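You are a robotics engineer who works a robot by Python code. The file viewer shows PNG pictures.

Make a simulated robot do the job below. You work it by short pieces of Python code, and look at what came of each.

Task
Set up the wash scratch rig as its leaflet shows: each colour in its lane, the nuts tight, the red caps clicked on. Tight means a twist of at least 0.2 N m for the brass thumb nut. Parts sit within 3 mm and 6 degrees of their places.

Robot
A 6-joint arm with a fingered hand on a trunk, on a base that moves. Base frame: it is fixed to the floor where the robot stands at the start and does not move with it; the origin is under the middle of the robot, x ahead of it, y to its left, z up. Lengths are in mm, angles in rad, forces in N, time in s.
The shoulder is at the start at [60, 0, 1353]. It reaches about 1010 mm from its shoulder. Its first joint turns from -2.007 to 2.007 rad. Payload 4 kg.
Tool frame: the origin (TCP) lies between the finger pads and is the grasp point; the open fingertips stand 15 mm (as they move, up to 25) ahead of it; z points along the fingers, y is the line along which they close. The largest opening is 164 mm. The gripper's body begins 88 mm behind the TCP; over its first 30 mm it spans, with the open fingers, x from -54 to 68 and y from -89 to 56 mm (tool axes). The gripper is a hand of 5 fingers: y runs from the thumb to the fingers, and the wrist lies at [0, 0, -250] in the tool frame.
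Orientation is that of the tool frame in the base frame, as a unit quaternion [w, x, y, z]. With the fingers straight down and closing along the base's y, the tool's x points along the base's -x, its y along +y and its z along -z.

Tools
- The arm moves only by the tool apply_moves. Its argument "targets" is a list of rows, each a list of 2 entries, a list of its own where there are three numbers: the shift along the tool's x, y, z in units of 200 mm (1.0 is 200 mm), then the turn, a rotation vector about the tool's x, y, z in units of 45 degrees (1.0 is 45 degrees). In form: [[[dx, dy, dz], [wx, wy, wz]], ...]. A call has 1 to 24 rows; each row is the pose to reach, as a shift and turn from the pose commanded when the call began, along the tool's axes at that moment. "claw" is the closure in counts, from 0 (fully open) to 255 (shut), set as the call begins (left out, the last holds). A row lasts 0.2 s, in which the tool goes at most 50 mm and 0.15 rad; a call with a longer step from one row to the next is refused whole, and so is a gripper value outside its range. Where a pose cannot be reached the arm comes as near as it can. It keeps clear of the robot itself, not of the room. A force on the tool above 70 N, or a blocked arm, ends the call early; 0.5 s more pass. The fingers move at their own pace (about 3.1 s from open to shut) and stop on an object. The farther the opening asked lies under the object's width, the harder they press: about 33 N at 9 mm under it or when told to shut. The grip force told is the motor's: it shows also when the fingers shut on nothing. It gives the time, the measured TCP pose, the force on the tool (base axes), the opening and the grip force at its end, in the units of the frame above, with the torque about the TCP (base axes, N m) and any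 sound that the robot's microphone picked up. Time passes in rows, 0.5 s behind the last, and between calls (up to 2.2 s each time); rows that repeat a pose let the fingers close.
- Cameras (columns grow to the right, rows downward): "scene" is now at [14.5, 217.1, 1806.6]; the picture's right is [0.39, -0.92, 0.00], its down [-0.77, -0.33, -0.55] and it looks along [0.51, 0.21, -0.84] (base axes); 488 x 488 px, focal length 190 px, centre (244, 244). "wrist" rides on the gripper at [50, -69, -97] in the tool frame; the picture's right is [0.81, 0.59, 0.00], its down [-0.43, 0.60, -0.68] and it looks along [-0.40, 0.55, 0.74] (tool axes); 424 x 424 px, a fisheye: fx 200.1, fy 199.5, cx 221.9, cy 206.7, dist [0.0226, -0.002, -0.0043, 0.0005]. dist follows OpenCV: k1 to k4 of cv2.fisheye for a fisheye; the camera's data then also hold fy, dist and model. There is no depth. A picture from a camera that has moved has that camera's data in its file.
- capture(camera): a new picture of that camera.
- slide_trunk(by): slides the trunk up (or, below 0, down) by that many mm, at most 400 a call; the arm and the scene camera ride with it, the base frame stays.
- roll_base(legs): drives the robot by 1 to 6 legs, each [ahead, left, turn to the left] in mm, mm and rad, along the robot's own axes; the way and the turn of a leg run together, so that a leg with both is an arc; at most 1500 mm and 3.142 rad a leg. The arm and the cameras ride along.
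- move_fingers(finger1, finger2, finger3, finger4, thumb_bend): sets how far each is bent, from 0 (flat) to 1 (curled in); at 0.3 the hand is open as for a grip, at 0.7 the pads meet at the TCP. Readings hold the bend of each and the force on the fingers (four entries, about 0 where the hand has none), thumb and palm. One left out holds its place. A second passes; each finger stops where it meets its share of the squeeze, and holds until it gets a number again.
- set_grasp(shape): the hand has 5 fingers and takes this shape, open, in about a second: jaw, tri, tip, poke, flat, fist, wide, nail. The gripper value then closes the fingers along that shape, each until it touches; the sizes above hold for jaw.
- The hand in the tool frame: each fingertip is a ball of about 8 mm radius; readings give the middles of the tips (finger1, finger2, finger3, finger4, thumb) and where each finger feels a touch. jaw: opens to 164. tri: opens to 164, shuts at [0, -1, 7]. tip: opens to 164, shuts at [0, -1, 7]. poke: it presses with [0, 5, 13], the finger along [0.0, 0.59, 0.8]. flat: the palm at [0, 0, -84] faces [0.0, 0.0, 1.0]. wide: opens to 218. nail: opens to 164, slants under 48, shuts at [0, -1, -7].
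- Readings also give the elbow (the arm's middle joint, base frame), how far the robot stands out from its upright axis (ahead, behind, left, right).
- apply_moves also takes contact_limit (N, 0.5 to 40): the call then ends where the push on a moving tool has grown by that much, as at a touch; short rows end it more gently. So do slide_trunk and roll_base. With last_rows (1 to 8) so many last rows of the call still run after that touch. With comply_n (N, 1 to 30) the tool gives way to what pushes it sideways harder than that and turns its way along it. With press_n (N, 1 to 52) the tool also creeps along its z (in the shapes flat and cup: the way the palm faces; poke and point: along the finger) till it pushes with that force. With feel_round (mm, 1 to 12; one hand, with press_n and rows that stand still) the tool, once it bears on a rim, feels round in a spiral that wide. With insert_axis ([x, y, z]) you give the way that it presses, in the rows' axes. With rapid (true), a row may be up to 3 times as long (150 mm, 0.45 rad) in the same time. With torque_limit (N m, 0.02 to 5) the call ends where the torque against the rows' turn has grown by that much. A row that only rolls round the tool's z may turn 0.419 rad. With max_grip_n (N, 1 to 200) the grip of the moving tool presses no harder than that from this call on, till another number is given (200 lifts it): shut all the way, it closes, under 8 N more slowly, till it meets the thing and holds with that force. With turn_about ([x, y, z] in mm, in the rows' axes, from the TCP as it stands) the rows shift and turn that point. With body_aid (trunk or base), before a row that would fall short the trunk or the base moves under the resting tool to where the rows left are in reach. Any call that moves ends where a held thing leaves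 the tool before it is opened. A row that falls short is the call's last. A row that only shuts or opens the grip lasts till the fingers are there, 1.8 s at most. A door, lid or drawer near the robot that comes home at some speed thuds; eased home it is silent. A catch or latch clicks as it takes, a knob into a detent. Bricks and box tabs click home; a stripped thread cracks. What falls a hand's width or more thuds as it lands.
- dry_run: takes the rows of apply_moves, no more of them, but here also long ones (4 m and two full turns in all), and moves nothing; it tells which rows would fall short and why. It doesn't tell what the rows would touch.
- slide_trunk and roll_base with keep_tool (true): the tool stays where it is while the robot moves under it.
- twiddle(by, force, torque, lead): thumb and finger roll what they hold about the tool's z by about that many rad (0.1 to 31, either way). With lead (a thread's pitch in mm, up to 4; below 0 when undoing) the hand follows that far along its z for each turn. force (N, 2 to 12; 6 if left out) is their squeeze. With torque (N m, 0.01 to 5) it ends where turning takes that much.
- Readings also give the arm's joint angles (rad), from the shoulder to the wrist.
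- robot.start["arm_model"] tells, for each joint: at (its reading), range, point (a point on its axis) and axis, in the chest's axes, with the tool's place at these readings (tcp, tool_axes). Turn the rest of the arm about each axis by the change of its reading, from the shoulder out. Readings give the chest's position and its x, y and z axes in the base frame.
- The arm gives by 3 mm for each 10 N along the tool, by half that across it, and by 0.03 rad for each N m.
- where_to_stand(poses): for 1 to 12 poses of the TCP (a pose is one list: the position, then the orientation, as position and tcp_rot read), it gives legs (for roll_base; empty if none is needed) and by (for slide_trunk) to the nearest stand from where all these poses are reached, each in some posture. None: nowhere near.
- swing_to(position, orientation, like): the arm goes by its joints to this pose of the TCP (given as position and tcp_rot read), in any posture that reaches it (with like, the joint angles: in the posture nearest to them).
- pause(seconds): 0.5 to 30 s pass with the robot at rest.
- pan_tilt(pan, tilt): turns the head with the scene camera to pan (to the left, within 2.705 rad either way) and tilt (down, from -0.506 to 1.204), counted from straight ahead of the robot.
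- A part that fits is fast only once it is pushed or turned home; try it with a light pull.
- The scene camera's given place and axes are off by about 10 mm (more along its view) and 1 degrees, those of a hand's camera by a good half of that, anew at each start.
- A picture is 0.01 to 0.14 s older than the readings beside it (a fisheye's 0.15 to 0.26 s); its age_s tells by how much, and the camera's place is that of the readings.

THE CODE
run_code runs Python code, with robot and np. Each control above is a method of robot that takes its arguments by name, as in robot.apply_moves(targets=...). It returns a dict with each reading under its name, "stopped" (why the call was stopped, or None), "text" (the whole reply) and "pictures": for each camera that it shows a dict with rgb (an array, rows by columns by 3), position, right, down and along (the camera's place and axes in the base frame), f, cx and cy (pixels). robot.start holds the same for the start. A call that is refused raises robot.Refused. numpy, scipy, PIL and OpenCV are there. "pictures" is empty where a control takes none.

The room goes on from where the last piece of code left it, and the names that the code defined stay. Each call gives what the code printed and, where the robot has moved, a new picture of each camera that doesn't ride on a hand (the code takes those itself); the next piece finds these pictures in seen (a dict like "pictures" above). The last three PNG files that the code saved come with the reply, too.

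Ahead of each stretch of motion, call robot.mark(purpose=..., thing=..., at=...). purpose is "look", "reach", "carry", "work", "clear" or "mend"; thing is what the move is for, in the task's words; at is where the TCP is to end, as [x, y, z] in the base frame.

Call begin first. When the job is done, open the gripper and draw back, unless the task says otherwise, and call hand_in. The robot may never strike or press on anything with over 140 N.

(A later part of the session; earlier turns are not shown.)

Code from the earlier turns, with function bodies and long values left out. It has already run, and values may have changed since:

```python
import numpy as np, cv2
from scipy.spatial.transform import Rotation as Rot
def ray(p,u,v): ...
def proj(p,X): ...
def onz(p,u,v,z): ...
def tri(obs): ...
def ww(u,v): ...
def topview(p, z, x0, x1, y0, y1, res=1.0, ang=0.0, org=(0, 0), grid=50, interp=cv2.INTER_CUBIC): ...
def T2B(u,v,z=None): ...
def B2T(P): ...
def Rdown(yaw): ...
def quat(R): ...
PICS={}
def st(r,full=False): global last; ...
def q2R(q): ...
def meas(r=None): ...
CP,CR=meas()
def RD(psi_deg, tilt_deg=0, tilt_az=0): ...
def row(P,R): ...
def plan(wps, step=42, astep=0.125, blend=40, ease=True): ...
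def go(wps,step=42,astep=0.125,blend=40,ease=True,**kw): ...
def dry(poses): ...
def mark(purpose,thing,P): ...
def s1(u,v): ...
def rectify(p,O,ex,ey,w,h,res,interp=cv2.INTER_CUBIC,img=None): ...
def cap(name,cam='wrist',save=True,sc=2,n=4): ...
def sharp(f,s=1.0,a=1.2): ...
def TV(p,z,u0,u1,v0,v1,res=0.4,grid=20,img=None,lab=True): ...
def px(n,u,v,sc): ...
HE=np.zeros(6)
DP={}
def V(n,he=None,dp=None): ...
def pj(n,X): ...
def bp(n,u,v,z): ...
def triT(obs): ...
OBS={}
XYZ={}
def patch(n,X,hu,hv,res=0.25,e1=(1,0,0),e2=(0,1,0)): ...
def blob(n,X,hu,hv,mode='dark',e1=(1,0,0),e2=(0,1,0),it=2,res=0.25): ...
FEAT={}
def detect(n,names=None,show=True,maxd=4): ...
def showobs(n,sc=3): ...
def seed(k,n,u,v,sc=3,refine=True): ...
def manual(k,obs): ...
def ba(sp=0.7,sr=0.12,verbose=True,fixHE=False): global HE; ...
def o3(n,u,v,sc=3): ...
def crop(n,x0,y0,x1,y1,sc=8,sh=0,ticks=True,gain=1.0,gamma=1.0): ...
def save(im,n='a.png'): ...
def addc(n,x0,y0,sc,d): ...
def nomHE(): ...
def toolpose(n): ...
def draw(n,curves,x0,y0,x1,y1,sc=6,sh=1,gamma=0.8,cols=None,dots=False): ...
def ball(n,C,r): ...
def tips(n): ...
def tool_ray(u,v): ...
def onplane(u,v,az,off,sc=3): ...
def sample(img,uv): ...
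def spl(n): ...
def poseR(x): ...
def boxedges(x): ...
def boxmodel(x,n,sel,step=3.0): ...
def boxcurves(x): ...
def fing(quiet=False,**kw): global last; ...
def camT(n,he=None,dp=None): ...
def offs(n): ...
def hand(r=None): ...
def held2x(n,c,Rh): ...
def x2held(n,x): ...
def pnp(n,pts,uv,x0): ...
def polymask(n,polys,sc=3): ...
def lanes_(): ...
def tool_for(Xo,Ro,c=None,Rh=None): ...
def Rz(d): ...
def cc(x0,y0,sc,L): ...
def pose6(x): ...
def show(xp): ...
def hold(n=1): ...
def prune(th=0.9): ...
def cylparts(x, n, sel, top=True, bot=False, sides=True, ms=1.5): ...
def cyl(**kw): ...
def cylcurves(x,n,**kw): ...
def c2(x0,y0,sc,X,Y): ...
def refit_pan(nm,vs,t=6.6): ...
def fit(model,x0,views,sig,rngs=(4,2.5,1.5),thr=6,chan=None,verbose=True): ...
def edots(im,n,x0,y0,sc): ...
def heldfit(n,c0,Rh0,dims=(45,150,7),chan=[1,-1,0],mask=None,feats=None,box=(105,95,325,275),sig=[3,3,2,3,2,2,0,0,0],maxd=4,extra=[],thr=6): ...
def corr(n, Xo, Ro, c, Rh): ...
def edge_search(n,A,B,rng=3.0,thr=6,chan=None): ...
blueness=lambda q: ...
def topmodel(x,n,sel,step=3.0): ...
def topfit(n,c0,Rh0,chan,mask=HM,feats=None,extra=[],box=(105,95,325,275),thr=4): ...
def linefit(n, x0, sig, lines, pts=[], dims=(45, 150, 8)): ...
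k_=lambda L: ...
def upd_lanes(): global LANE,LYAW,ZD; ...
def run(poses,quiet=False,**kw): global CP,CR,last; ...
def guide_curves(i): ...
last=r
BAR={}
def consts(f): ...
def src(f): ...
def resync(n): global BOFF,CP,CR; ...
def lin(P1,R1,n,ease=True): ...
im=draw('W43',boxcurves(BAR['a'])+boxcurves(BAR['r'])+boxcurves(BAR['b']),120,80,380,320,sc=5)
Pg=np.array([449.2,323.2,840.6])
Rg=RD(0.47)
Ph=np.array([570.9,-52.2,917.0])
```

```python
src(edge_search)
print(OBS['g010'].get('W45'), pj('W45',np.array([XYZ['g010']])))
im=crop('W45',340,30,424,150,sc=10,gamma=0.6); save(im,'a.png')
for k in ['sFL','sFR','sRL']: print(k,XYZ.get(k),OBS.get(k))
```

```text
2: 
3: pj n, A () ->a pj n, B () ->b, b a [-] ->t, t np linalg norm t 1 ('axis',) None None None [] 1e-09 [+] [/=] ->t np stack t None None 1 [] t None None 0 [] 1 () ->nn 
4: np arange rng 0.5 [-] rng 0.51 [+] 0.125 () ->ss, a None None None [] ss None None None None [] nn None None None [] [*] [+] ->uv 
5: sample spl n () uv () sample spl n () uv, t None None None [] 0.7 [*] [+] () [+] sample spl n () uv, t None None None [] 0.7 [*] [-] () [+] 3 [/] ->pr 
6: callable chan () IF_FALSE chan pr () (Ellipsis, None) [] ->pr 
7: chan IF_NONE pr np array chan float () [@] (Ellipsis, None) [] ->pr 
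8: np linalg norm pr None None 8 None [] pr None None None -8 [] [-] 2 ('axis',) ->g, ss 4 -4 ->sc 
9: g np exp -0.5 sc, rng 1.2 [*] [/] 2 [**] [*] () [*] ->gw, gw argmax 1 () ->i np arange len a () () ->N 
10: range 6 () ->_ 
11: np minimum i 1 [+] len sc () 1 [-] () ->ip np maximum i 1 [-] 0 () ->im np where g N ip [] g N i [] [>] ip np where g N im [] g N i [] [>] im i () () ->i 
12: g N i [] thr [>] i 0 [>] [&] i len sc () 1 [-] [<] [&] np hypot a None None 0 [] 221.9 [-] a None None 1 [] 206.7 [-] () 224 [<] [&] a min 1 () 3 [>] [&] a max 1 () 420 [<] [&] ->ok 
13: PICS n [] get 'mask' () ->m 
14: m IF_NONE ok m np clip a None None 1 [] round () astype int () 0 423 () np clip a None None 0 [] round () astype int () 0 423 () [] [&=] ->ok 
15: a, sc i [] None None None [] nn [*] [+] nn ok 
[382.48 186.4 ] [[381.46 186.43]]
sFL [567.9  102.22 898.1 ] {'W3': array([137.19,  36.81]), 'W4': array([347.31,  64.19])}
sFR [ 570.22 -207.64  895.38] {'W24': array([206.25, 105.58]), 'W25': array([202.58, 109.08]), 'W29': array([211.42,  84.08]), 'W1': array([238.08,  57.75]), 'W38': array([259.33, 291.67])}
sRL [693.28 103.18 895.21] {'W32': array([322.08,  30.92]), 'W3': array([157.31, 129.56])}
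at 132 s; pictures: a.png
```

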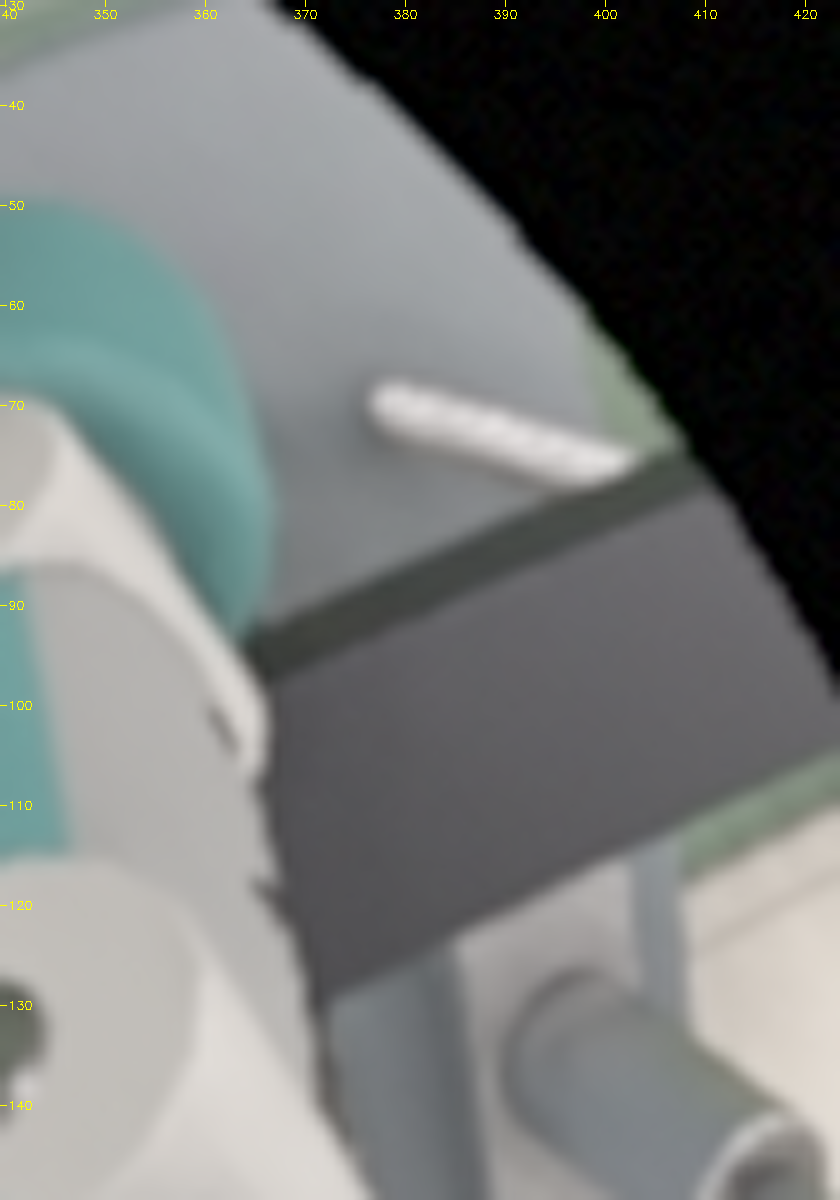

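```python
OBS['g010'].pop('W45',None)
from scipy import ndimage as ndi
from scipy.optimize import least_squares
def reg(n0,n1,x0,y0,x1,y1,mask=None):
    A=PICS[n0]['f32'].mean(2);B=PICS[n1]['f32'].mean(2)
    A=ndi.gaussian_filter(A,0.7)-ndi.gaussian_filter(A,3);B=ndi.gaussian_filter(B,0.7)-ndi.gaussian_filter(B,3)
    yy,xx=np.mgrid[y0:y1,x0:x1]; a=A[y0:y1,x0:x1]
    def res(d): return (ndi.map_coordinates(B,[yy+d[1],xx+d[0]],order=3,prefilter=False)*d[2]-ndi.map_coordinates(A,[yy,xx],order=3,prefilter=False)).ravel()
    s=least_squares(res,[0,0,1.],loss='soft_l1',f_scale=2); return s.x
print('thumb',reg('W44','W45',190,162,206,180))
print('f2',reg('W44','W45',264,204,282,218))
print('f3',reg('W44','W45',212,230,230,252))
print('palm',reg('W44','W45',80,290,130,340))
HMB=polymask('W45',[[(180,880),(340,500),(420,430),(560,450),(660,470),(665,540),(600,590),(475,615),(440,930),(400,1050),(180,1050)],[(960,140),(1110,140),(1110,330),(1160,500),(1150,930),(880,930),(930,480),(925,400)],[(600,625),(700,590),(770,555),(870,640),(940,750),(850,830),(710,1000),(600,1000)]])
PICS['W45']['mask']=HMB if HMB is not None else PICS['W45'].get('mask')
P,R=toolpose('W45')
x0=np.r_[P+R@np.array([-1.3,-3.3,2.0]),0.45,0,0,20,340,8]
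x=fit(boxmodel,x0,['W45'],[3,0,3,2,2,2,0.3,0,0.3],rngs=(3,2,1.2),thr=4)
x=fit(boxmodel,x,['W45'],[3,0,3,2,2,2,0.3,0,0.3],rngs=(1.5,1.2),thr=4)
im=draw('W45',boxcurves(x),140,50,424,260,sc=4,gamma=0.6); edots(im,'W45',140,50,4); save(im,'a.png')
xb=x; print(R.T@(x[:3]-P))
```

```text
thumb [-0.39 -0.8   1.04]
f2 [ 0.32 -1.2   1.11]
f3 [-2.26 -0.01  0.95]
palm [0.01 0.03 1.06]
x [568.11 -54.59 911.99  -0.17   0.36   1.14  19.89 340.     7.94] sd [0.89 0.   1.41 0.34 1.96 0.49 0.28 0.   0.29] [('W45', 62, 0.07)]
x [568.19 -54.59 911.87  -0.1    0.38   1.24  19.88 340.     7.93] sd [0.89 0.   1.42 0.35 1.96 0.49 0.28 0.   0.29] [('W45', 63, 0.07)]
[-1.32 -1.42  3.83]
at 132 s; pictures: a.png
```

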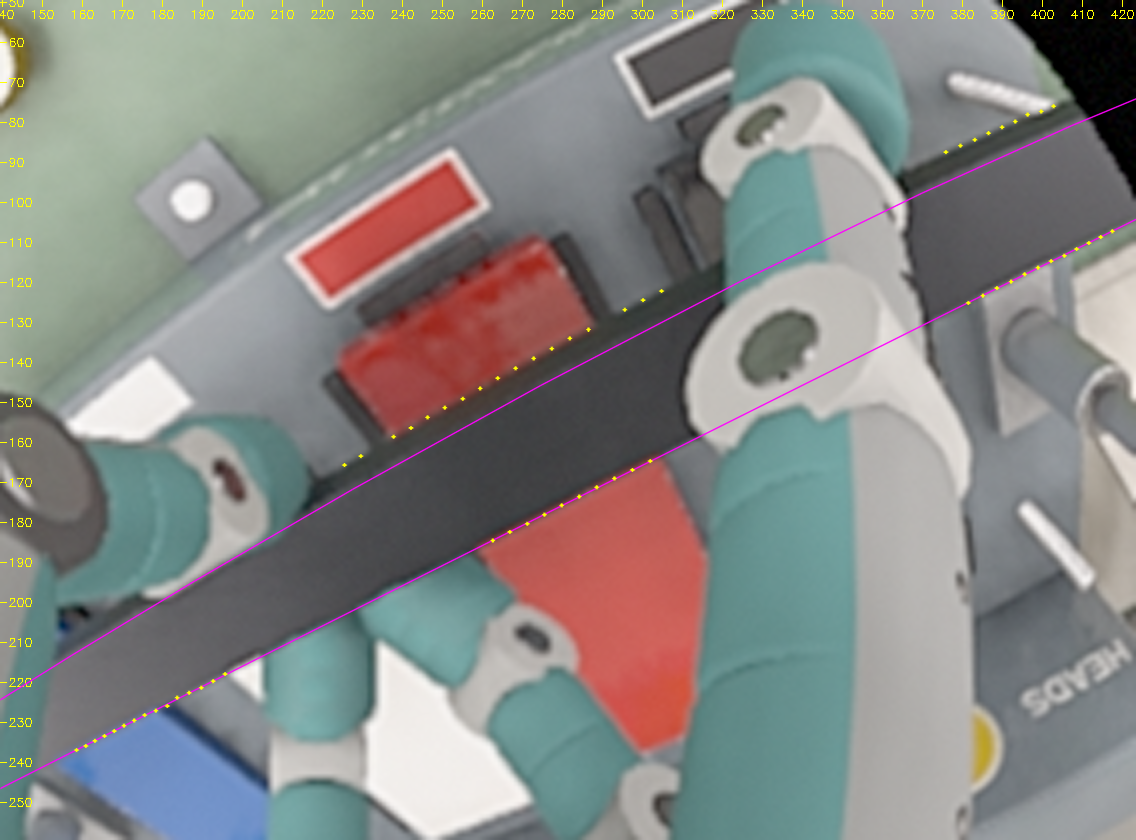

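```python
PICS['W44']['mask']=polymask('W44',[[(180,880),(340,500),(420,430),(560,450),(660,470),(665,540),(600,590),(475,615),(440,930),(400,1050),(180,1050)],[(980,130),(1150,130),(1160,330),(1200,500),(1170,930),(880,930),(970,480),(965,400)],[(600,625),(700,590),(770,555),(870,640),(940,750),(850,830),(710,1000),(600,1000)]])
def inh(n,x):
    P,R=toolpose(n); C,Rb=boxedges(x); Rh=R.T@Rb
    ax=Rh[:,1]*np.sign(Rh[0,1]); return R.T@(x[:3]-P), np.degrees(ax[1:]/ax[0])
xa=np.r_[449,322.7,837,0.47,0,0,20,340,8]
for sig in ([3,0,3,2,2,2,0.3,0,0.3],[3,0,3,2,0,0,0,0,0],[3,0,0,2,0,0,0.3,0,0.3]):
    x=fit(boxmodel,xa,['W44'],sig,rngs=(3,2,1.2),thr=4); print(inh('W44',x))
im=draw('W44',boxcurves(x),140,50,424,260,sc=4,gamma=0.6); edots(im,'W44',140,50,4); save(im,'a.png')
xa44=x
for ro in (0,0.25,0.5,1.0,1.5):
    x=xb.copy(); x[5]=ro; x[4]=0;x[6]=20;x[8]=8
    x=fit(boxmodel,x,['W45'],[3,0,3,2,0,0,0,0,0],rngs=(2,1.2),thr=4); print(ro,inh('W45',x))
print(np.degrees(Rot.from_matrix(toolpose('W44')[1]@RD(0).T).as_rotvec()),np.degrees(Rot.from_matrix(toolpose('W45')[1]@RD(0).T).as_rotvec()))
```

```text
x [450.78 322.7  836.     0.5    0.26   0.89  19.91 340.     7.95] sd [0.86 0.   1.36 0.27 1.95 0.4  0.27 0.   0.29] [('W44', 111, 0.09)]
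(array([-1.29, -0.5 ,  3.57]), array([ 0.07, -1.13]))
x [450.74 322.7  835.99  -0.09   0.     0.    20.   340.     8.  ] sd [0.28 0.   0.42 0.06 0.   0.   0.   0.   0.  ] [('W44', 111, 0.18)]
(array([-1.29, -0.53,  3.58]), array([ 0.65, -0.25]))
x [450.07 322.7  837.    -0.09   0.     0.    19.84 340.     7.91] sd [0.09 0.   0.   0.06 0.   0.   0.16 0.   0.27] [('W44', 113, 0.17)]
(array([-1.29, -1.21,  2.57]), array([ 0.65, -0.25]))
x [567.73 -54.59 912.45  -0.96   0.     0.    20.   340.     8.  ] sd [0.35 0.   0.52 0.06 0.   0.   0.   0.   0.  ] [('W45', 65, 0.19)]
0 (array([-1.32, -1.89,  3.25]), array([1.38, 0.24]))
x [567.9  -54.59 912.21  -0.78   0.     0.25  20.   340.     8.  ] sd [0.34 0.   0.51 0.06 0.   0.   0.   0.   0.  ] [('W45', 64, 0.16)]
0.25 (array([-1.32, -1.71,  3.49]), array([ 1.21, -0.01]))
x [568.04 -54.59 911.99  -0.62   0.     0.5   20.   340.     8.  ] sd [0.33 0.   0.49 0.06 0.   0.   0.   0.   0.  ] [('W45', 64, 0.09)]
0.5 (array([-1.32, -1.57,  3.7 ]), array([ 1.04, -0.26]))
x [568.46 -54.59 911.38  -0.27   0.     1.    20.   340.     8.  ] sd [0.32 0.   0.47 0.06 0.   0.   0.   0.   0.  ] [('W45', 65, 0.07)]
1.0 (array([-1.33, -1.15,  4.31]), array([ 0.69, -0.75]))
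x [568.85 -54.59 910.83   0.07   0.     1.5   20.   340.     8.  ] sd [0.32 0.   0.48 0.06 0.   0.   0.   0.   0.  ] [('W45', 64, 0.08)]
1.5 (array([-1.33, -0.75,  4.86]), array([ 0.34, -1.25]))
[-0.25  0.04  0.56] [0.25 0.28 0.42]
at 132 s; pictures: a.png
```

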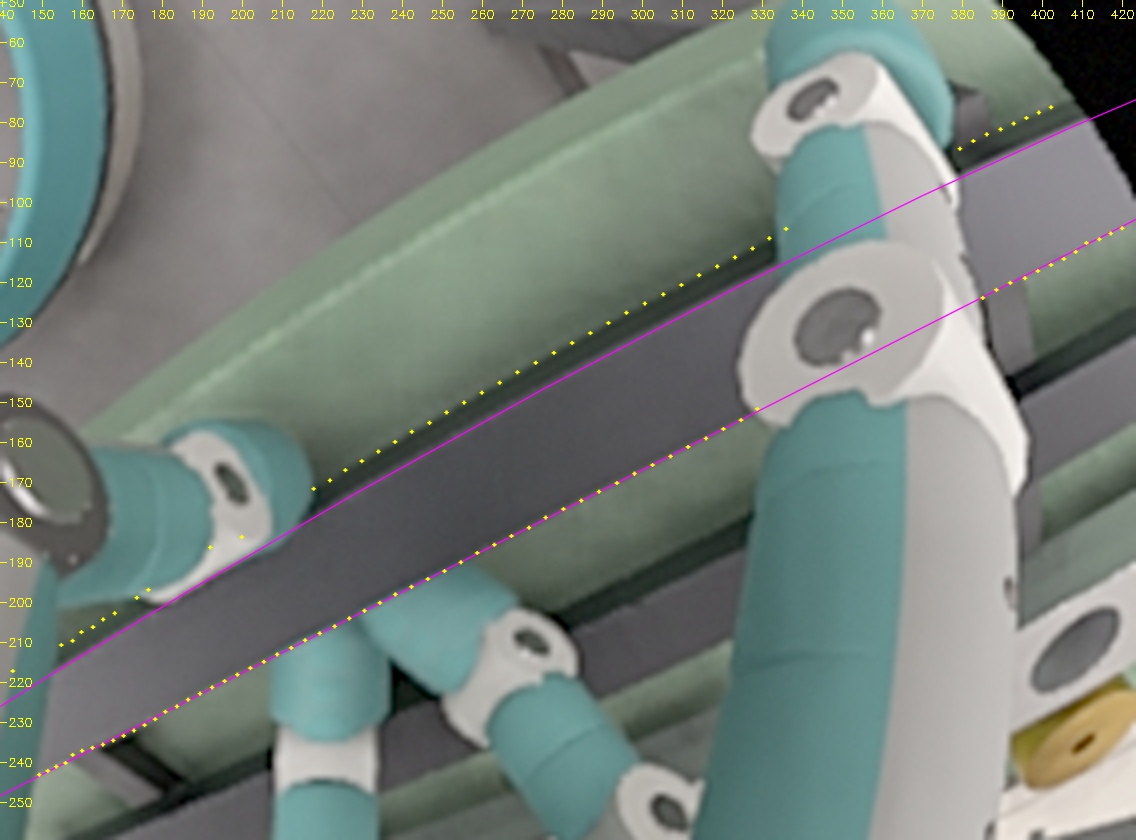

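```python
PICS['W43']['mask']=polymask('W43',[[(180,880),(320,480),(400,410),(560,430),(640,440),(645,520),(580,570),(455,600),(430,930),(400,1050),(180,1050)],[(1070,90),(1200,130),(1260,330),(1272,500),(1170,930),(880,930),(1040,480),(1035,380)],[(605,610),(700,600),(715,560),(790,545),(890,640),(960,750),(850,830),(710,1000),(600,1000)]])
for sig in ([3,0,3,2,2,2,0.3,0,0.3],[3,0,3,2,0,0,0,0,0],[3,0,0,2,0,0,0.3,0,0.3]):
    x=fit(boxmodel,np.r_[448,322.7,837,0.47,0,0,20,340,8],['W43'],sig,rngs=(3,2,1.2),thr=4); print(inh('W43',x))
for vs in (['W42'],['W42','W43']):
    x=fit(boxmodel,np.r_[448,322.7,837,0.47,0,0,20,340,8],vs,[3,3,3,2,2,2,0.3,2,0.3],rngs=(3,2,1.2),thr=4)
print([n for n in PICS])
print(DP['W43'],DP['W44'],DP['W45'])
for k in ['ah0','ah1']: print(k,XYZ[k],OBS[k])
```

```text
x [449.55 322.7  835.39   0.27   0.29  -0.02  19.89 340.     7.94] sd [0.83 0.   1.39 0.29 1.96 0.46 0.27 0.   0.29] [('W43', 112, 0.09)]
(array([-1.37, -1.96,  7.19]), array([0.29, 0.33]))
x [449.97 322.7  834.67   0.28   0.     0.    20.   340.     8.  ] sd [0.27 0.   0.44 0.06 0.   0.   0.   0.   0.  ] [('W43', 113, 0.08)]
(array([-1.37, -1.54,  7.9 ]), array([0.28, 0.31]))
x [448.52 322.7  837.     0.27   0.     0.    19.58 340.     7.79] sd [0.09 0.   0.   0.06 0.   0.   0.15 0.   0.27] [('W43', 112, 0.13)]
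(array([-1.35, -2.98,  5.57]), array([0.29, 0.31]))
x [448.83 322.09 835.55   0.4   -0.23  -0.15  19.78 340.15   7.94] sd [0.63 2.2  1.73 0.16 1.94 0.51 0.21 1.95 0.29] [('W42', 220, 0.07)]
x [448.22 322.73 837.76   0.56   1.82   0.38  19.53 340.07   7.69] sd [0.16 1.31 0.3  0.09 1.34 0.19 0.14 1.91 0.26] [('W42', 215, 0.08), ('W43', 110, 0.18)]
['S0', 'W0', 'W1', 'S1', 'W2', 'W3', 'W4', 'W5', 'W5b', 'W6', 'W7', 'W8', 'W9', 'W10', 'W11', 'W12', 'W13', 'W14', 'W15', 'W16', 'W17', 'W18', 'W19', 'W20', 'W21', 'W22', 'W23', 'W24', 'W25', 'W26', 'W27', 'W28', 'W29', 'W30', 'W31', 'W32', 'W33', 'W34', 'W35', 'W36', 'W37', 'W38', 'W39', 'W40', 'W41', 'W42', 'W43', 'W44', 'W45']
[-0.43  0.99 -0.25  0.   -0.    0.  ] [-0.64  0.42 -0.2   0.    0.    0.  ] [-0.73  3.1  -0.83 -0.    0.   -0.  ]
ah0 [449.58 167.44 836.65] {'W42': array([133.33, 201.43]), 'W32': array([ 39.82, 166.46])}
Traceback (most recent call last):
  File "code93", line 8, in <module>
    for k in ['ah0','ah1']: print(k,XYZ[k],OBS[k])
                                    ~~~^^^
KeyError: 'ah1'
at 132 s; pictures: none, as the robot has not moved
```

```python
src(cyl); src(cylcurves)
print(XYZ['bolt'] if 'bolt' in XYZ else [k for k in XYZ if k not in FEAT])
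print({k:list(OBS[k]) for k in OBS if k not in FEAT})
print({k:OBS[k].get('W45') for k in OBS if 'W45' in OBS[k]})
ST={'FL':(567.9,102.3),'FR':(570.3,-207.7),'RL':(692.5,103.1),'RR':(694.4,-206.8)}
cv=[]
for k,(u,v) in ST.items(): cv+= [np.array([[u,v,865],[u,v,897.5]])]
cv+=[np.array([[630.2,102.7,870],[630.2,102.7,925.5]]),np.array([[632.3,-207.3,870],[632.3,-207.3,925.5]])]
for i in range(4): cv+=guide_curves(i)
save(draw('W45',cv,124,0,424,330,sc=4,gamma=0.6),'a.png')
```

```text
36: kw <code object <lambda> at 0x7f45bc2366a0, file "code47", line 36> 

37: 
38: cylparts x, n None kw ->sel cylparts x, n sel () 0 [] 
[518.17 -53.44 825.88]
{'L1': ['W2', 'W3'], 'L2': ['W2', 'W3'], 'L3': ['W2', 'W3'], 'Rfl': ['W5', 'W1', 'W4', 'W0', 'W6'], 'Rbl': ['W5', 'W1', 'W4', 'W0', 'W6'], 'Rbr': ['W5', 'W4', 'W0', 'W6'], 'Bfl': ['W5', 'W4', 'W0', 'W6'], 'Bbl': ['W5', 'W1', 'W0', 'W6'], 'Bbr': ['W5', 'W4', 'W0'], 'Bfr': ['W5', 'W4', 'W0', 'W6'], 'Kfl': ['W5', 'W1', 'W0', 'W6'], 'Kfr': ['W5', 'W0'], 'Hbr': ['W5', 'W1', 'W0', 'W6'], 'Dfr': ['W5', 'W1', 'W0', 'W24'], 'Kbl': ['W1', 'W0'], 'Hfl': ['W1', 'W0'], 'Hbl': ['W1', 'W4', 'W0'], 'Rfr': ['W0'], 'Kbr': ['W0'], 'Hfr': ['W0'], 'pG': ['W0', 'W5'], 'pP': ['W0', 'W5', 'W1'], 'pY': ['W0', 'W5', 'W1'], 'pO': ['W0'], 'nC': ['W0', 'W9', 'W11', 'W32', 'W33', 'W34', 'W35', 'W36', 'W38', 'W39', 'W40', 'W41'], 'bolt': ['W9', 'W1', 'W4', 'W10', 'W11', 'W20', 'W29'], 'sRL': ['W32', 'W3'], 'pL': ['W32', 'W3', 'W17', 'W20', 'W42'], 'fLa': ['W32', 'W3', 'W4', 'W17', 'W20'], 'fLb': ['W32', 'W3'], 'fLc': ['W32', 'W3', 'W4'], 'sFL': ['W3', 'W4'], 'sFR': ['W24', 'W25', 'W29', 'W1', 'W38'], 'ah0': ['W42', 'W32'], 'ah1': ['W42'], 'rh0': ['W42', 'W32', 'W36', 'W43']}
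{'st2': array([272.26, 280.31]), 'lab1': array([236.02, 106.99]), 'nA': array([ 83.03, 154.99]), 'nB': array([129.19,  67.32]), 'c1': array([99.97, 99.64])}
at 132 s; pictures: a.png
```

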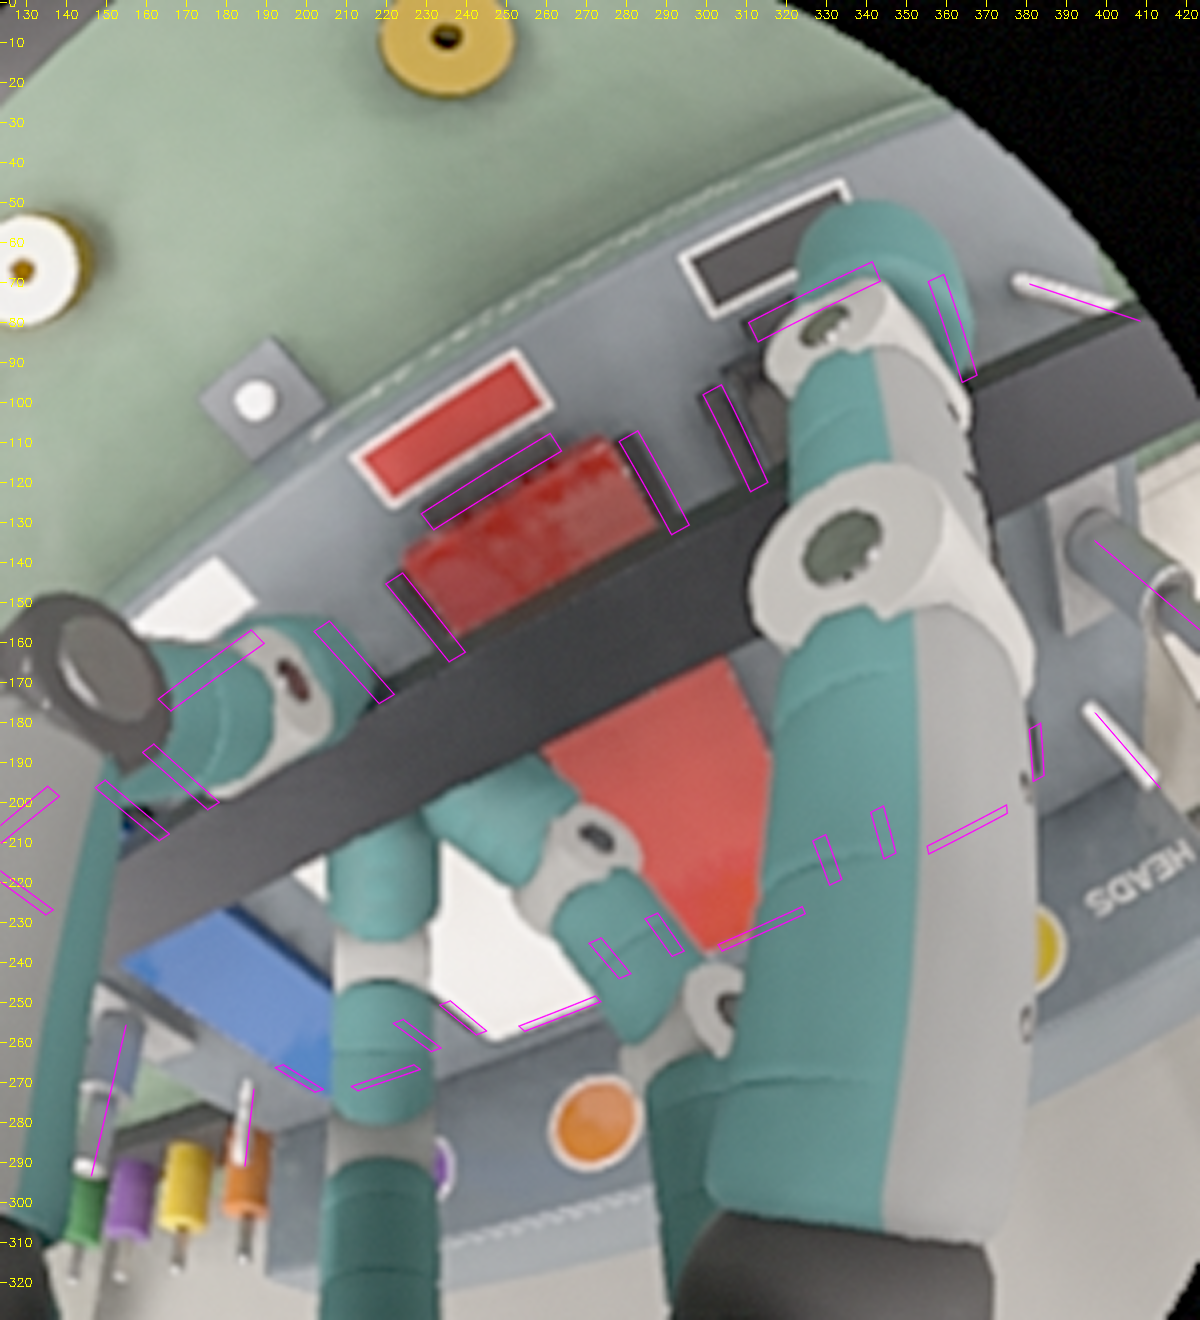

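```python
from scipy.sparse import lil_matrix
VL={'FL':np.array([567.9,102.3]),'FR':np.array([570.3,-207.7]),'RL':np.array([692.5,103.1]),'RR':np.array([694.4,-206.8]),'PL':np.array([630.2,102.7]),'PR':np.array([632.3,-207.3])}
VSEG={k:[(872,882,2.5),(884,893,2.5)] for k in ['FL','FR','RL','RR']}
VSEG['PL']=VSEG['PR']=[(878,896,8.0),(907,917,5.0)]
LOBS={}
def vobs(n,k,z0,z1,r,rng=2.2):
    o,_=camT(n); c=VL[k]; d=np.r_[c-o[:2],0]; d/=np.linalg.norm(d); s=np.array([-d[1],d[0],0])
    if np.hypot(*(c-o[:2]))<25: return None
    zs=np.linspace(z0,z1,5); C=np.c_[np.tile(c,(5,1)),zs]
    a=pj(n,C); 
    if np.any(np.hypot(a[:,0]-221.9,a[:,1]-206.7)>222) or a.min()<6 or a.max()>417: return None
    if np.linalg.norm(a[-1]-a[0])<1.5: return None
    e=[];oks=[]
    for sg in(1,-1):
        A=C+sg*r*s; ee,nn,ok=edge_search(n,A,A+[0,0,1.],rng,8,None); e.append(ee);oks.append(ok)
    ok=oks[0]&oks[1]
    if ok.sum()<4: return None
    w=np.abs(((e[0]-e[1])*nn).sum(1)); w0=np.abs(((pj(n,C+r*s)-pj(n,C-r*s))*nn).sum(1))
    off=(((e[0]+e[1])/2-a)*nn).sum(1)
    if w0.mean()<2.6: return None
    if np.abs(np.median(w[ok]-w0[ok]))>0.7 or np.std(off[ok])>0.3 or np.std((w-w0)[ok])>0.45: return None
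    return (a[2]+np.median(off[ok])*nn[2], nn[2], zs[2], np.median(w[ok]/w0[ok])*2*r, np.median(off[ok]))
def vdetect(n,keys=None,quiet=False):
    out=[]
    for k in (keys or VL):
        for j,(z0,z1,r) in enumerate(VSEG[k]):
            b=vobs(n,k,z0,z1,r)
            if b is not None: LOBS[(n,k,j)]=b; out.append((k,j,round(b[3],1),round(b[4],2)))
    if not quiet: print(n,out)
for n in PICS:
    if n[0]=='W' and n in DP: vdetect(n)
```

```text
W0 []
W1 [('RR', 0, np.float64(4.6), np.float64(-0.2)), ('RR', 1, np.float64(4.6), np.float64(-0.32))]
W2 []
W3 [('RL', 0, np.float64(5.4), np.float64(0.55)), ('RL', 1, np.float64(5.5), np.float64(0.43))]
W4 [('RL', 0, np.float64(4.5), np.float64(-0.64)), ('RL', 1, np.float64(4.5), np.float64(-0.64)), ('RR', 0, np.float64(4.4), np.float64(1.11)), ('RR', 1, np.float64(4.2), np.float64(1.11))]
W5 [('FR', 0, np.float64(5.3), np.float64(0.05)), ('FR', 1, np.float64(4.7), np.float64(0.17))]
W6 []
W9 []
W10 [('RL', 0, np.float64(4.1), np.float64(-0.64)), ('RL', 1, np.float64(4.7), np.float64(-0.7))]
W11 [('RL', 0, np.float64(4.4), np.float64(-0.57)), ('RL', 1, np.float64(4.5), np.float64(-0.7))]
W16 [('RL', 0, np.float64(4.4), np.float64(-0.64)), ('RL', 1, np.float64(4.4), np.float64(-0.7))]
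W17 []
W20 []
W24 [('RL', 0, np.float64(4.1), np.float64(-1.08)), ('RL', 1, np.float64(4.4), np.float64(-0.95))]
W25 [('RL', 0, np.float64(4.6), np.float64(-0.95)), ('RL', 1, np.float64(3.9), np.float64(-1.14))]
W26 [('RL', 0, np.float64(4.4), np.float64(-1.08)), ('RL', 1, np.float64(4.1), np.float64(-1.01))]
W27 [('RL', 0, np.float64(4.4), np.float64(-1.01)), ('RL', 1, np.float64(3.9), np.float64(-1.14))]
W28 [('RL', 0, np.float64(4.4), np.float64(-1.26)), ('RL', 1, np.float64(3.9), np.float64(-1.14))]
W29 [('RL', 0, np.float64(4.8), np.float64(-0.7))]
W32 []
W33 []
W34 []
W35 []
W36 []
W38 []
W39 []
W40 []
W41 []
W42 [('FL', 0, np.float64(4.1), np.float64(0.8)), ('FL', 1, np.float64(5.6), np.float64(0.18))]
W43 []
W44 []
W45 [('RL', 0, np.float64(5.0), np.float64(0.17)), ('RL', 1, np.float64(5.0), np.float64(0.24))]
at 132 s; pictures: none, as the robot has not moved
```

```python
def ridge(n,k,z0,z1,r=2.5):
    o,_=camT(n); c=VL[k]; d=np.r_[c-o[:2],0]; d/=np.linalg.norm(d); s=np.array([-d[1],d[0],0])
    zs=np.linspace(z0,z1,7); C=np.c_[np.tile(c,(7,1)),zs]; a=pj(n,C)
    if np.any(np.hypot(a[:,0]-221.9,a[:,1]-206.7)>222) or a.min()<6 or a.max()>417: return None
    t=a[-1]-a[0]
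    if np.linalg.norm(t)<2: return None
    t/=np.linalg.norm(t); nn=np.array([-t[1],t[0]])
    w0=abs((pj(n,C+r*s)-pj(n,C-r*s))[3]@nn)
    if w0<2.3: return None
    ss=np.arange(-w0/2-4.5,w0/2+4.51,0.1)
    uv=a[:,None,:]+ss[None,:,None]*nn
    pr=sample(spl(n),uv); g=(pr.mean(2)).mean(0)
    m=np.abs(ss)<2.2; i=np.where(m)[0][g[m].argmax()]
    j=int((w0/2+2)/0.1)
    if i-j<0 or i+j>=len(ss): return None
    lo=g[max(0,i-j-5):i].min(); hi=g[i:i+j+5].min()
    if g[i]-max(lo,hi)<30 or g[i]<150: return None
    il=i
    while g[il]>(g[i]+lo)/2: il-=1
    ir=i
    while g[ir]>(g[i]+hi)/2: ir+=1
    w=ss[ir]-ss[il]; off=(ss[ir]+ss[il])/2
    if not(0.6*w0<w<1.25*w0+0.6): return None
    return (a[3]+off*nn,nn,zs[3],w/w0*2*r,off)
LOBS={}
tiles=[]
for n in PICS:
    if n[0]!='W' or n not in DP: continue
    for k in ['FL','FR','RL','RR']:
        got=[]
        for j,(z0,z1) in enumerate([(871,881),(883,893)]):
            b=ridge(n,k,z0,z1)
            if b is not None: LOBS[(n,k,j)]=b; got.append(b)
        if got:
            c=pj(n,np.array([[*VL[k],882]]))[0]; x0,y0=int(np.clip(c[0]-20,0,384)),int(np.clip(c[1]-20,0,384))
            im=np.array(crop(n,x0,y0,x0+40,y0+40,sc=4,ticks=False)).copy()
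            for b in got: cv2.circle(im,tuple(int(round(q)) for q in ((b[0]-[x0,y0]+0.5)*4)),2,(255,0,0),-1)
            cv2.putText(im,f'{n}{k} '+' '.join('%.1f'%b[4] for b in got),(2,12),cv2.FONT_HERSHEY_SIMPLEX,0.4,(255,255,0),1)
            tiles.append(im)
print(len(tiles))
while len(tiles)%8: tiles.append(np.zeros_like(tiles[0]))
save(np.vstack([np.hstack(tiles[i:i+8]) for i in range(0,len(tiles),8)]),'a.png')
```

```text
29
at 132 s; pictures: a.png
```

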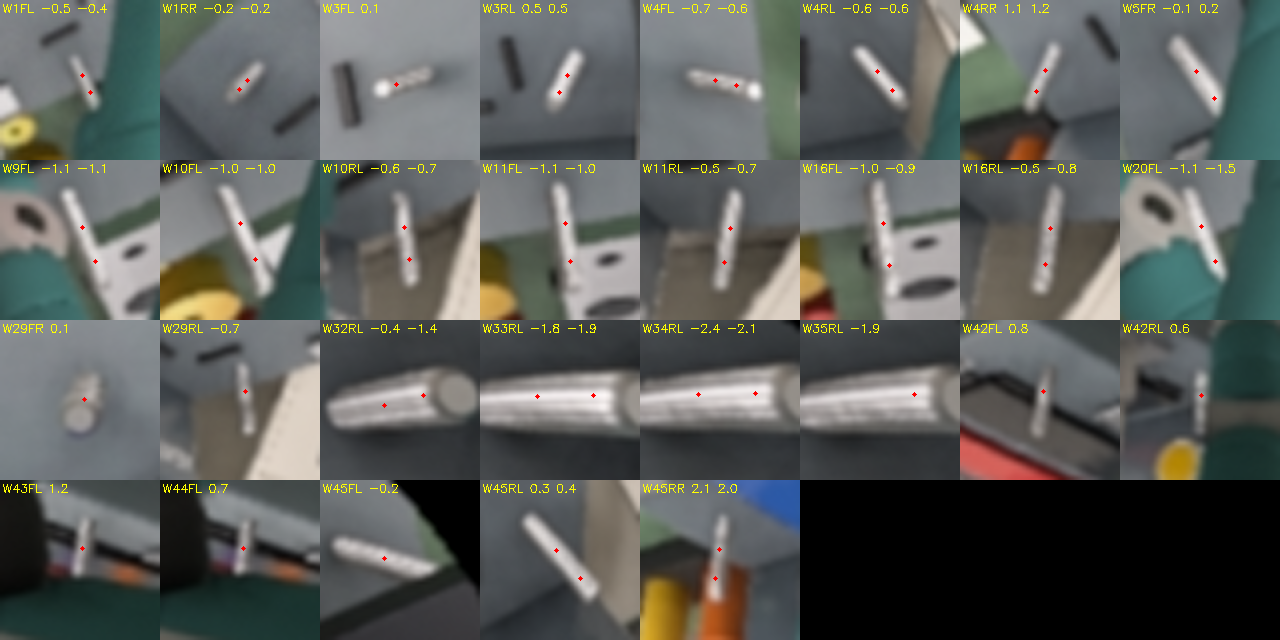

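```python
for key in list(LOBS):
    if key[0] in('W32','W33','W34','W35'): LOBS.pop(key)
src(pj)
import time
def projf(n,o,M,X):
    p=PICS[n]; q=(X-o)@M
    if p.get('model')=='fisheye':
        rr=np.hypot(q[:,0],q[:,1]); th=np.arctan2(rr,q[:,2]); k=p['dist']; t2=th*th
        td=th*(1+t2*(k[0]+t2*(k[1]+t2*(k[2]+t2*k[3])))); s=td/np.maximum(rr,1e-9)
        return np.c_[p['f']*q[:,0]*s+p['cx']+PXO,p['fy']*q[:,1]*s+p['cy']+PXO]
    return np.c_[p['f']*q[:,0]/q[:,2]+p['cx']+PXO,p['f']*q[:,1]/q[:,2]+p['cy']+PXO]
PXO=0
X=np.array([[600,0,870.],[700,100,890]])
print(pj('W45',X)-projf('W45',*camT('W45'),X))
for c in ba.__code__.co_consts:
    if hasattr(c,'co_name') and c.co_name=='res':
        import types
        class O: pass
        src(c)
```

```text
19: proj V n () np asarray X float () RT T [@] () 
[[-0. -0.]
 [-0. -0.]]

34: 
35: un x () ->he, dp ->X ->r Rot from_rotvec he 3 None () as_matrix () ->Rh Rot from_rotvec dp None None 3 None [] () as_matrix () ->Ds 
36: enumerate ns () ->j, n 
37: base n [] ->o, M o, M he None 3 [@] [+] ->o, M Rh [@] ->M PICS n [] get 'tcp' o () ->c, c Ds, j [] o, c [-] [@] [+] dp, j None 3 [] [+] ->o, Ds j [] M [@] ->M 
38: dict PICS n [] () ->p, o p 'position' -> M T p 'right' -> p 'down' -> p 'along' -> 
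39: r append proj p, X idx n [] [] () ob n [] [-] 0.25 [/] ravel () () 
40: parts IF_FALSE r 
41: np concatenate r () ->rr np sign rr () np sqrt 8 np sqrt 1 rr 2 [**] 4 [/] [+] () 1 [-] [*] () [*] ->rr 
42: np concatenate rr, he None 3 4 [/] he 3 None np radians 0.6 () [/] dp None None None 3 [] sp [/] ravel () dp None None 3 None [] np radians sr () [/] ravel () X gi 2 [] X gi 2 [] mean () [-] 0.1 [/] ()
at 132 s; pictures: none, as the robot has not moved
```

```python
TIE={'sFL':'FL','sFR':'FR','sRL':'RL','sRR':'RR','pL':'PL','pR':'PR'}
def ba2(sp=1.0,sr=0.12,show=(),only=None):
    global HE
    ks=[k for k,o in OBS.items() if len(o)>=2]
    for k in ks:
        if k not in XYZ: XYZ[k]=triT(list(OBS[k].items()))[0]
    ns=sorted({n for k in ks for n in OBS[k]}|{q[0] for q in LOBS})
    vk=list(VL); ki={k:i for i,k in enumerate(ks)}
    idx={n:np.array([i for i,k in enumerate(ks) if n in OBS[k]],int) for n in ns}
    ob={n:np.array([OBS[ks[i]][n] for i in idx[n]]).reshape(-1,2) for n in ns}
    lo={n:[(vk.index(q[1]),)+LOBS[q][:3] for q in LOBS if q[0]==n] for n in ns}
    gi=[i for i,k in enumerate(ks) if k[0] in'ge' and k[1].isdigit()]
    base={n:camT(n,np.zeros(6),np.zeros(6)) for n in ns}
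    S=np.array([1,1,1,.01,.01,.01]); N=len(ns);K=len(ks); oX=6+6*N; oV=oX+3*K
    ties=[(ki[k],vk.index(v)) for k,v in TIE.items() if k in ki]
    def un(x): return x[:6]*S,x[6:oX].reshape(-1,6)*S,x[oX:oV].reshape(-1,3),x[oV:].reshape(-1,2)
    def view(n,j,he,Rh,dp,Ds,X,W):
        o,M=base[n]
        if PICS[n].get('model')=='fisheye': o=o+M@he[:3]; M=M@Rh
        c=PICS[n].get('tcp',o); o=c+Ds[j]@(o-c)+dp[j,:3]; M=Ds[j]@M
        r=[((projf(n,o,M,X[idx[n]])-ob[n])/0.25).ravel()] if len(idx[n]) else []
        if lo[n]:
            C=np.array([[*W[q[0]],q[3]] for q in lo[n]]); a=projf(n,o,M,C)
            r.append(((a-np.array([q[1] for q in lo[n]]))*np.array([q[2] for q in lo[n]])).sum(1)/0.25)
        return np.concatenate(r)
    def res(x,parts=False):
        he,dp,X,W=un(x); Rh=Rot.from_rotvec(he[3:]).as_matrix(); Ds=Rot.from_rotvec(dp[:,3:]).as_matrix()
        r=[view(n,j,he,Rh,dp,Ds,X,W) for j,n in enumerate(ns)]
        if parts: return r
        rr=np.concatenate(r); rr=np.sign(rr)*np.sqrt(8*(np.sqrt(1+rr**2/4)-1))
        FL,FR,RL,RR,PL,PR=W
        rect=np.r_[(FL-FR)-(RL-RR),(FL-RL)@(FL-FR)/310,PL-(FL+RL)/2,PR-(FR+RR)/2]/0.05
        return np.concatenate([rr,he[:3]/4,he[3:]/np.radians(.6),(dp[:,:3]/sp).ravel(),(dp[:,3:]/np.radians(sr)).ravel(),(X[gi,2]-X[gi,2].mean())/.1,rect]+[(X[i,:2]-W[v])/0.15 for i,v in ties])
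    x0=np.concatenate([HE/S]+[DP.get(n,np.zeros(6))/S for n in ns]+[XYZ[k] for k in ks]+[VL[k] for k in vk])
    x=x0.copy()
    for it in range(12):
        r0=res(x); J=np.empty((len(r0),len(x)))
        for i in range(len(x)):
            d=x.copy(); d[i]+=1e-4; J[:,i]=(res(d)-r0)/1e-4
        H=J.T@J; st=np.linalg.solve(H+1e-6*np.eye(len(x)),-J.T@r0); a=1.
        while (res(x+a*st)**2).sum()>(r0**2).sum() and a>0.01: a/=2
        x=x+a*st
        if np.abs(a*st).max()<0.02: break
    he,dp,X,W=un(x); HE=he; cov=np.linalg.inv(H+1e-6*np.eye(len(x))); ba2.cov=cov
    for j,n in enumerate(ns): DP[n]=dp[j]
    for i,k in enumerate(ks): XYZ[k]=X[i]
    for i,k in enumerate(vk): VL[k]=W[i]
    print('it',it,'cost',(res(x)**2).sum()/2,'HE',he[:3],np.degrees(he[3:]),'guide z',X[gi,2].mean())
    print({k:VL[k].round(2).tolist() for k in vk},'L',np.linalg.norm(VL['FL']-VL['FR']).round(2),'W',np.linalg.norm(VL['FL']-VL['RL']).round(2),'yaw',np.degrees(np.arctan2(-(VL['FL']-VL['FR'])[0],310)).round(3))
    for n,r in zip(ns,res(x,True)):
        if n in show:
            m=2*len(idx[n]); print(n,{ks[i]:(e*.25).round(2).tolist() for i,e in zip(idx[n],r[:m].reshape(-1,2))},[(vk[q[0]],round(e*.25,2)) for q,e in zip(lo[n],r[m:])],'dp',DP[n][:3],np.degrees(DP[n][3:]))
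seed('nC','W45',707,27,refine=False); seed('bolt','W45',563,300,refine=False)
t=time.time(); ba2(show=('W45','W4','W42','W43')); print(time.time()-t)
print(toolpose('W45')[0],offs('W45'))
```

```text
it 4 cost 258.8388801208297 HE [2.45 0.5  4.42] [-0.75 -0.33 -0.17] guide z 865.2357384399695
{'FL': [567.02, 102.17], 'FR': [569.52, -208.07], 'RL': [691.3, 103.17], 'RR': [693.77, -207.1], 'PL': [629.17, 102.65], 'PR': [631.65, -207.59]} L 310.26 W 124.28 yaw 0.463
W4 {'g000': [0.04, -0.19], 'g001': [-0.02, 0.23], 'g010': [-0.19, 0.07], 'g011': [-0.25, -0.12], 'e01': [0.2, 0.12], 'st0': [-0.21, 0.24], 'g100': [0.08, 0.03], 'g101': [-0.05, 0.18], 'g110': [-0.0, -0.04], 'g111': [-0.0, 0.07], 'e11': [-0.13, 0.07], 'st1': [0.07, 0.21], 'g200': [-0.04, -0.39], 'g201': [0.09, -0.2], 'g210': [-0.19, -0.07], 'g211': [0.1, -0.08], 'e21': [0.37, -0.1], 'st2': [-0.07, 0.17], 'g300': [-0.09, -0.14], 'g310': [0.13, -0.05], 'g311': [0.15, -0.05], 'e31': [0.29, -0.03], 'st3': [0.22, 0.07], 'lab1': [-0.22, -0.07], 'nA': [0.04, -0.21], 'nB': [-0.05, -0.03], 'c1': [-0.15, 0.08], 'Rfl': [-0.18, -0.09], 'Rbl': [-0.23, -0.24], 'Rbr': [0.51, -0.56], 'Bfl': [-0.55, -0.04], 'Bbr': [-0.27, 0.37], 'Bfr': [0.4, -0.32], 'Hbl': [0.26, 0.4], 'bolt': [-0.11, -0.05], 'fLa': [0.06, 0.09], 'fLc': [-0.39, 0.11], 'sFL': [0.06, -0.42]} [('FL', np.float64(0.1)), ('FL', np.float64(-0.09)), ('RL', np.float64(0.18)), ('RL', np.float64(0.12)), ('RR', np.float64(-0.58)), ('RR', np.float64(-0.62))] dp [-0.48  0.13 -0.04] [0.11 0.04 0.13]
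W42 {'st0': [-0.09, -0.06], 'st1': [-0.12, -0.53], 'st2': [-0.29, -0.06], 'st3': [-0.22, 0.16], 'nD': [-0.14, -0.15], 'w1': [-0.15, -0.17], 'w2': [-0.13, 0.07], 'bh0': [-0.01, 0.04], 'pL': [0.13, 0.41], 'ah0': [-0.01, 0.0], 'rh0': [0.24, 0.3]} [('FL', np.float64(-0.18)), ('RL', np.float64(-0.17))] dp [ 1.16 -2.6   0.72] [-0.08  0.04 -0.28]
W43 {'bh0': [0.36, 0.11], 'bh2': [0.01, 0.0], 'rh0': [-0.69, -0.21]} [('FL', np.float64(-0.3))] dp [-0.41  1.08 -0.3 ] [-0.01  0.02  0.13]
W45 {'st2': [0.0, 0.11], 'lab1': [-0.1, -0.05], 'nA': [-0.08, -0.09], 'nB': [0.0, -0.27], 'c1': [0.08, -0.08], 'nC': [-0.11, -0.17], 'bolt': [-0.17, -0.15]} [('FL', np.float64(0.29)), ('RL', np.float64(0.15)), ('RL', np.float64(0.06)), ('RR', np.float64(-0.93)), ('RR', np.float64(-0.87))] dp [-0.69  3.67 -0.18] [0.08 0.09 0.08]
6.211901664733887
[569.67 -52.7  916.34] (array([-1.23, -0.5 , -0.66]), array([0.34, 0.36, 0.15]))
at 132 s; pictures: none, as the robot has not moved
```

```python
xa=fit(boxmodel,np.r_[448,322.7,837,0.47,0,0,20,340,8],['W42'],[3,3,0,2,0,0,0.3,2,0.3],rngs=(3,2,1.2),thr=4)
h0=bp('W42',*OBS['ah0']['W42'],837); h1=bp('W42',*OBS['ah1']['W42'],837); print(h0,h1,(h0+h1)/2,np.linalg.norm(h0-h1))
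for n in ('W42','W43','W44','W45'): print(n,toolpose(n)[0],PICS[n]['tcp'])
xb=fit(boxmodel,xb,['W45'],[3,0,3,2,2,2,0.3,0,0.3],rngs=(2,1.2),thr=4); print(inh('W45',xb))
x=xb.copy(); x[4]=0;x[6]=19.9;x[8]=7.95
x=fit(boxmodel,x,['W45'],[3,0,3,2,0,2,0,0,0],rngs=(2,1.2),thr=4); print(inh('W45',x))
print(boxedges(x)[0])
```

```text
x [448.71 323.05 837.     0.44   0.     0.    19.63 339.96   7.9 ] sd [0.07 1.11 0.   0.03 0.   0.   0.12 1.9  0.29] [('W42', 214, 0.08)]
[449.8  167.78 837.  ] [447.54 478.1  837.  ] [448.67 322.94 837.  ] 310.3261474603083
W42 [448.52 318.3  933.46] [447.13 321.57 931.7 ]
W43 [451.5  324.14 842.53] [452.33 323.48 842.8 ]
W44 [451.19 324.09 839.54] [451.09 323.75 839.3 ]
W45 [569.67 -52.7  916.34] [570.37 -56.15 916.7 ]
x [568.26 -54.59 912.37   0.09   0.31   1.35  19.9  340.     7.94] sd [0.88 0.   1.41 0.34 1.96 0.48 0.27 0.   0.29] [('W45', 65, 0.08)]
(array([-1.9 , -1.4 ,  3.96]), array([ 0.52, -1.01]))
x [568.32 -54.59 912.23   0.07   0.     1.34  19.9  340.     7.95] sd [0.47 0.   0.7  0.33 0.   0.48 0.   0.   0.  ] [('W45', 65, 0.07)]
(array([-1.9 , -1.34,  4.1 ]), array([ 0.52, -1.  ]))
[[ 578.06  115.38  916.2 ]
 [ 558.16  115.35  916.2 ]
 [ 558.57 -224.55  908.26]
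 [ 578.47 -224.53  908.26]
 [ 578.06  115.56  908.25]
 [ 558.16  115.54  908.25]
 [ 558.57 -224.37  900.32]
 [ 578.47 -224.34  900.32]]
at 132 s; pictures: none, as the robot has not moved
```

```python
save(crop('W42',140,130,260,270,sc=8,gamma=0.7),'a.png'); save(crop('W44',140,210,300,320,sc=8,gamma=0.6),'b.png'); save(crop('W43',130,210,290,320,sc=8,gamma=0.6),'c.png')
```

```text
at 132 s; pictures: a.png, b.png, c.png
```

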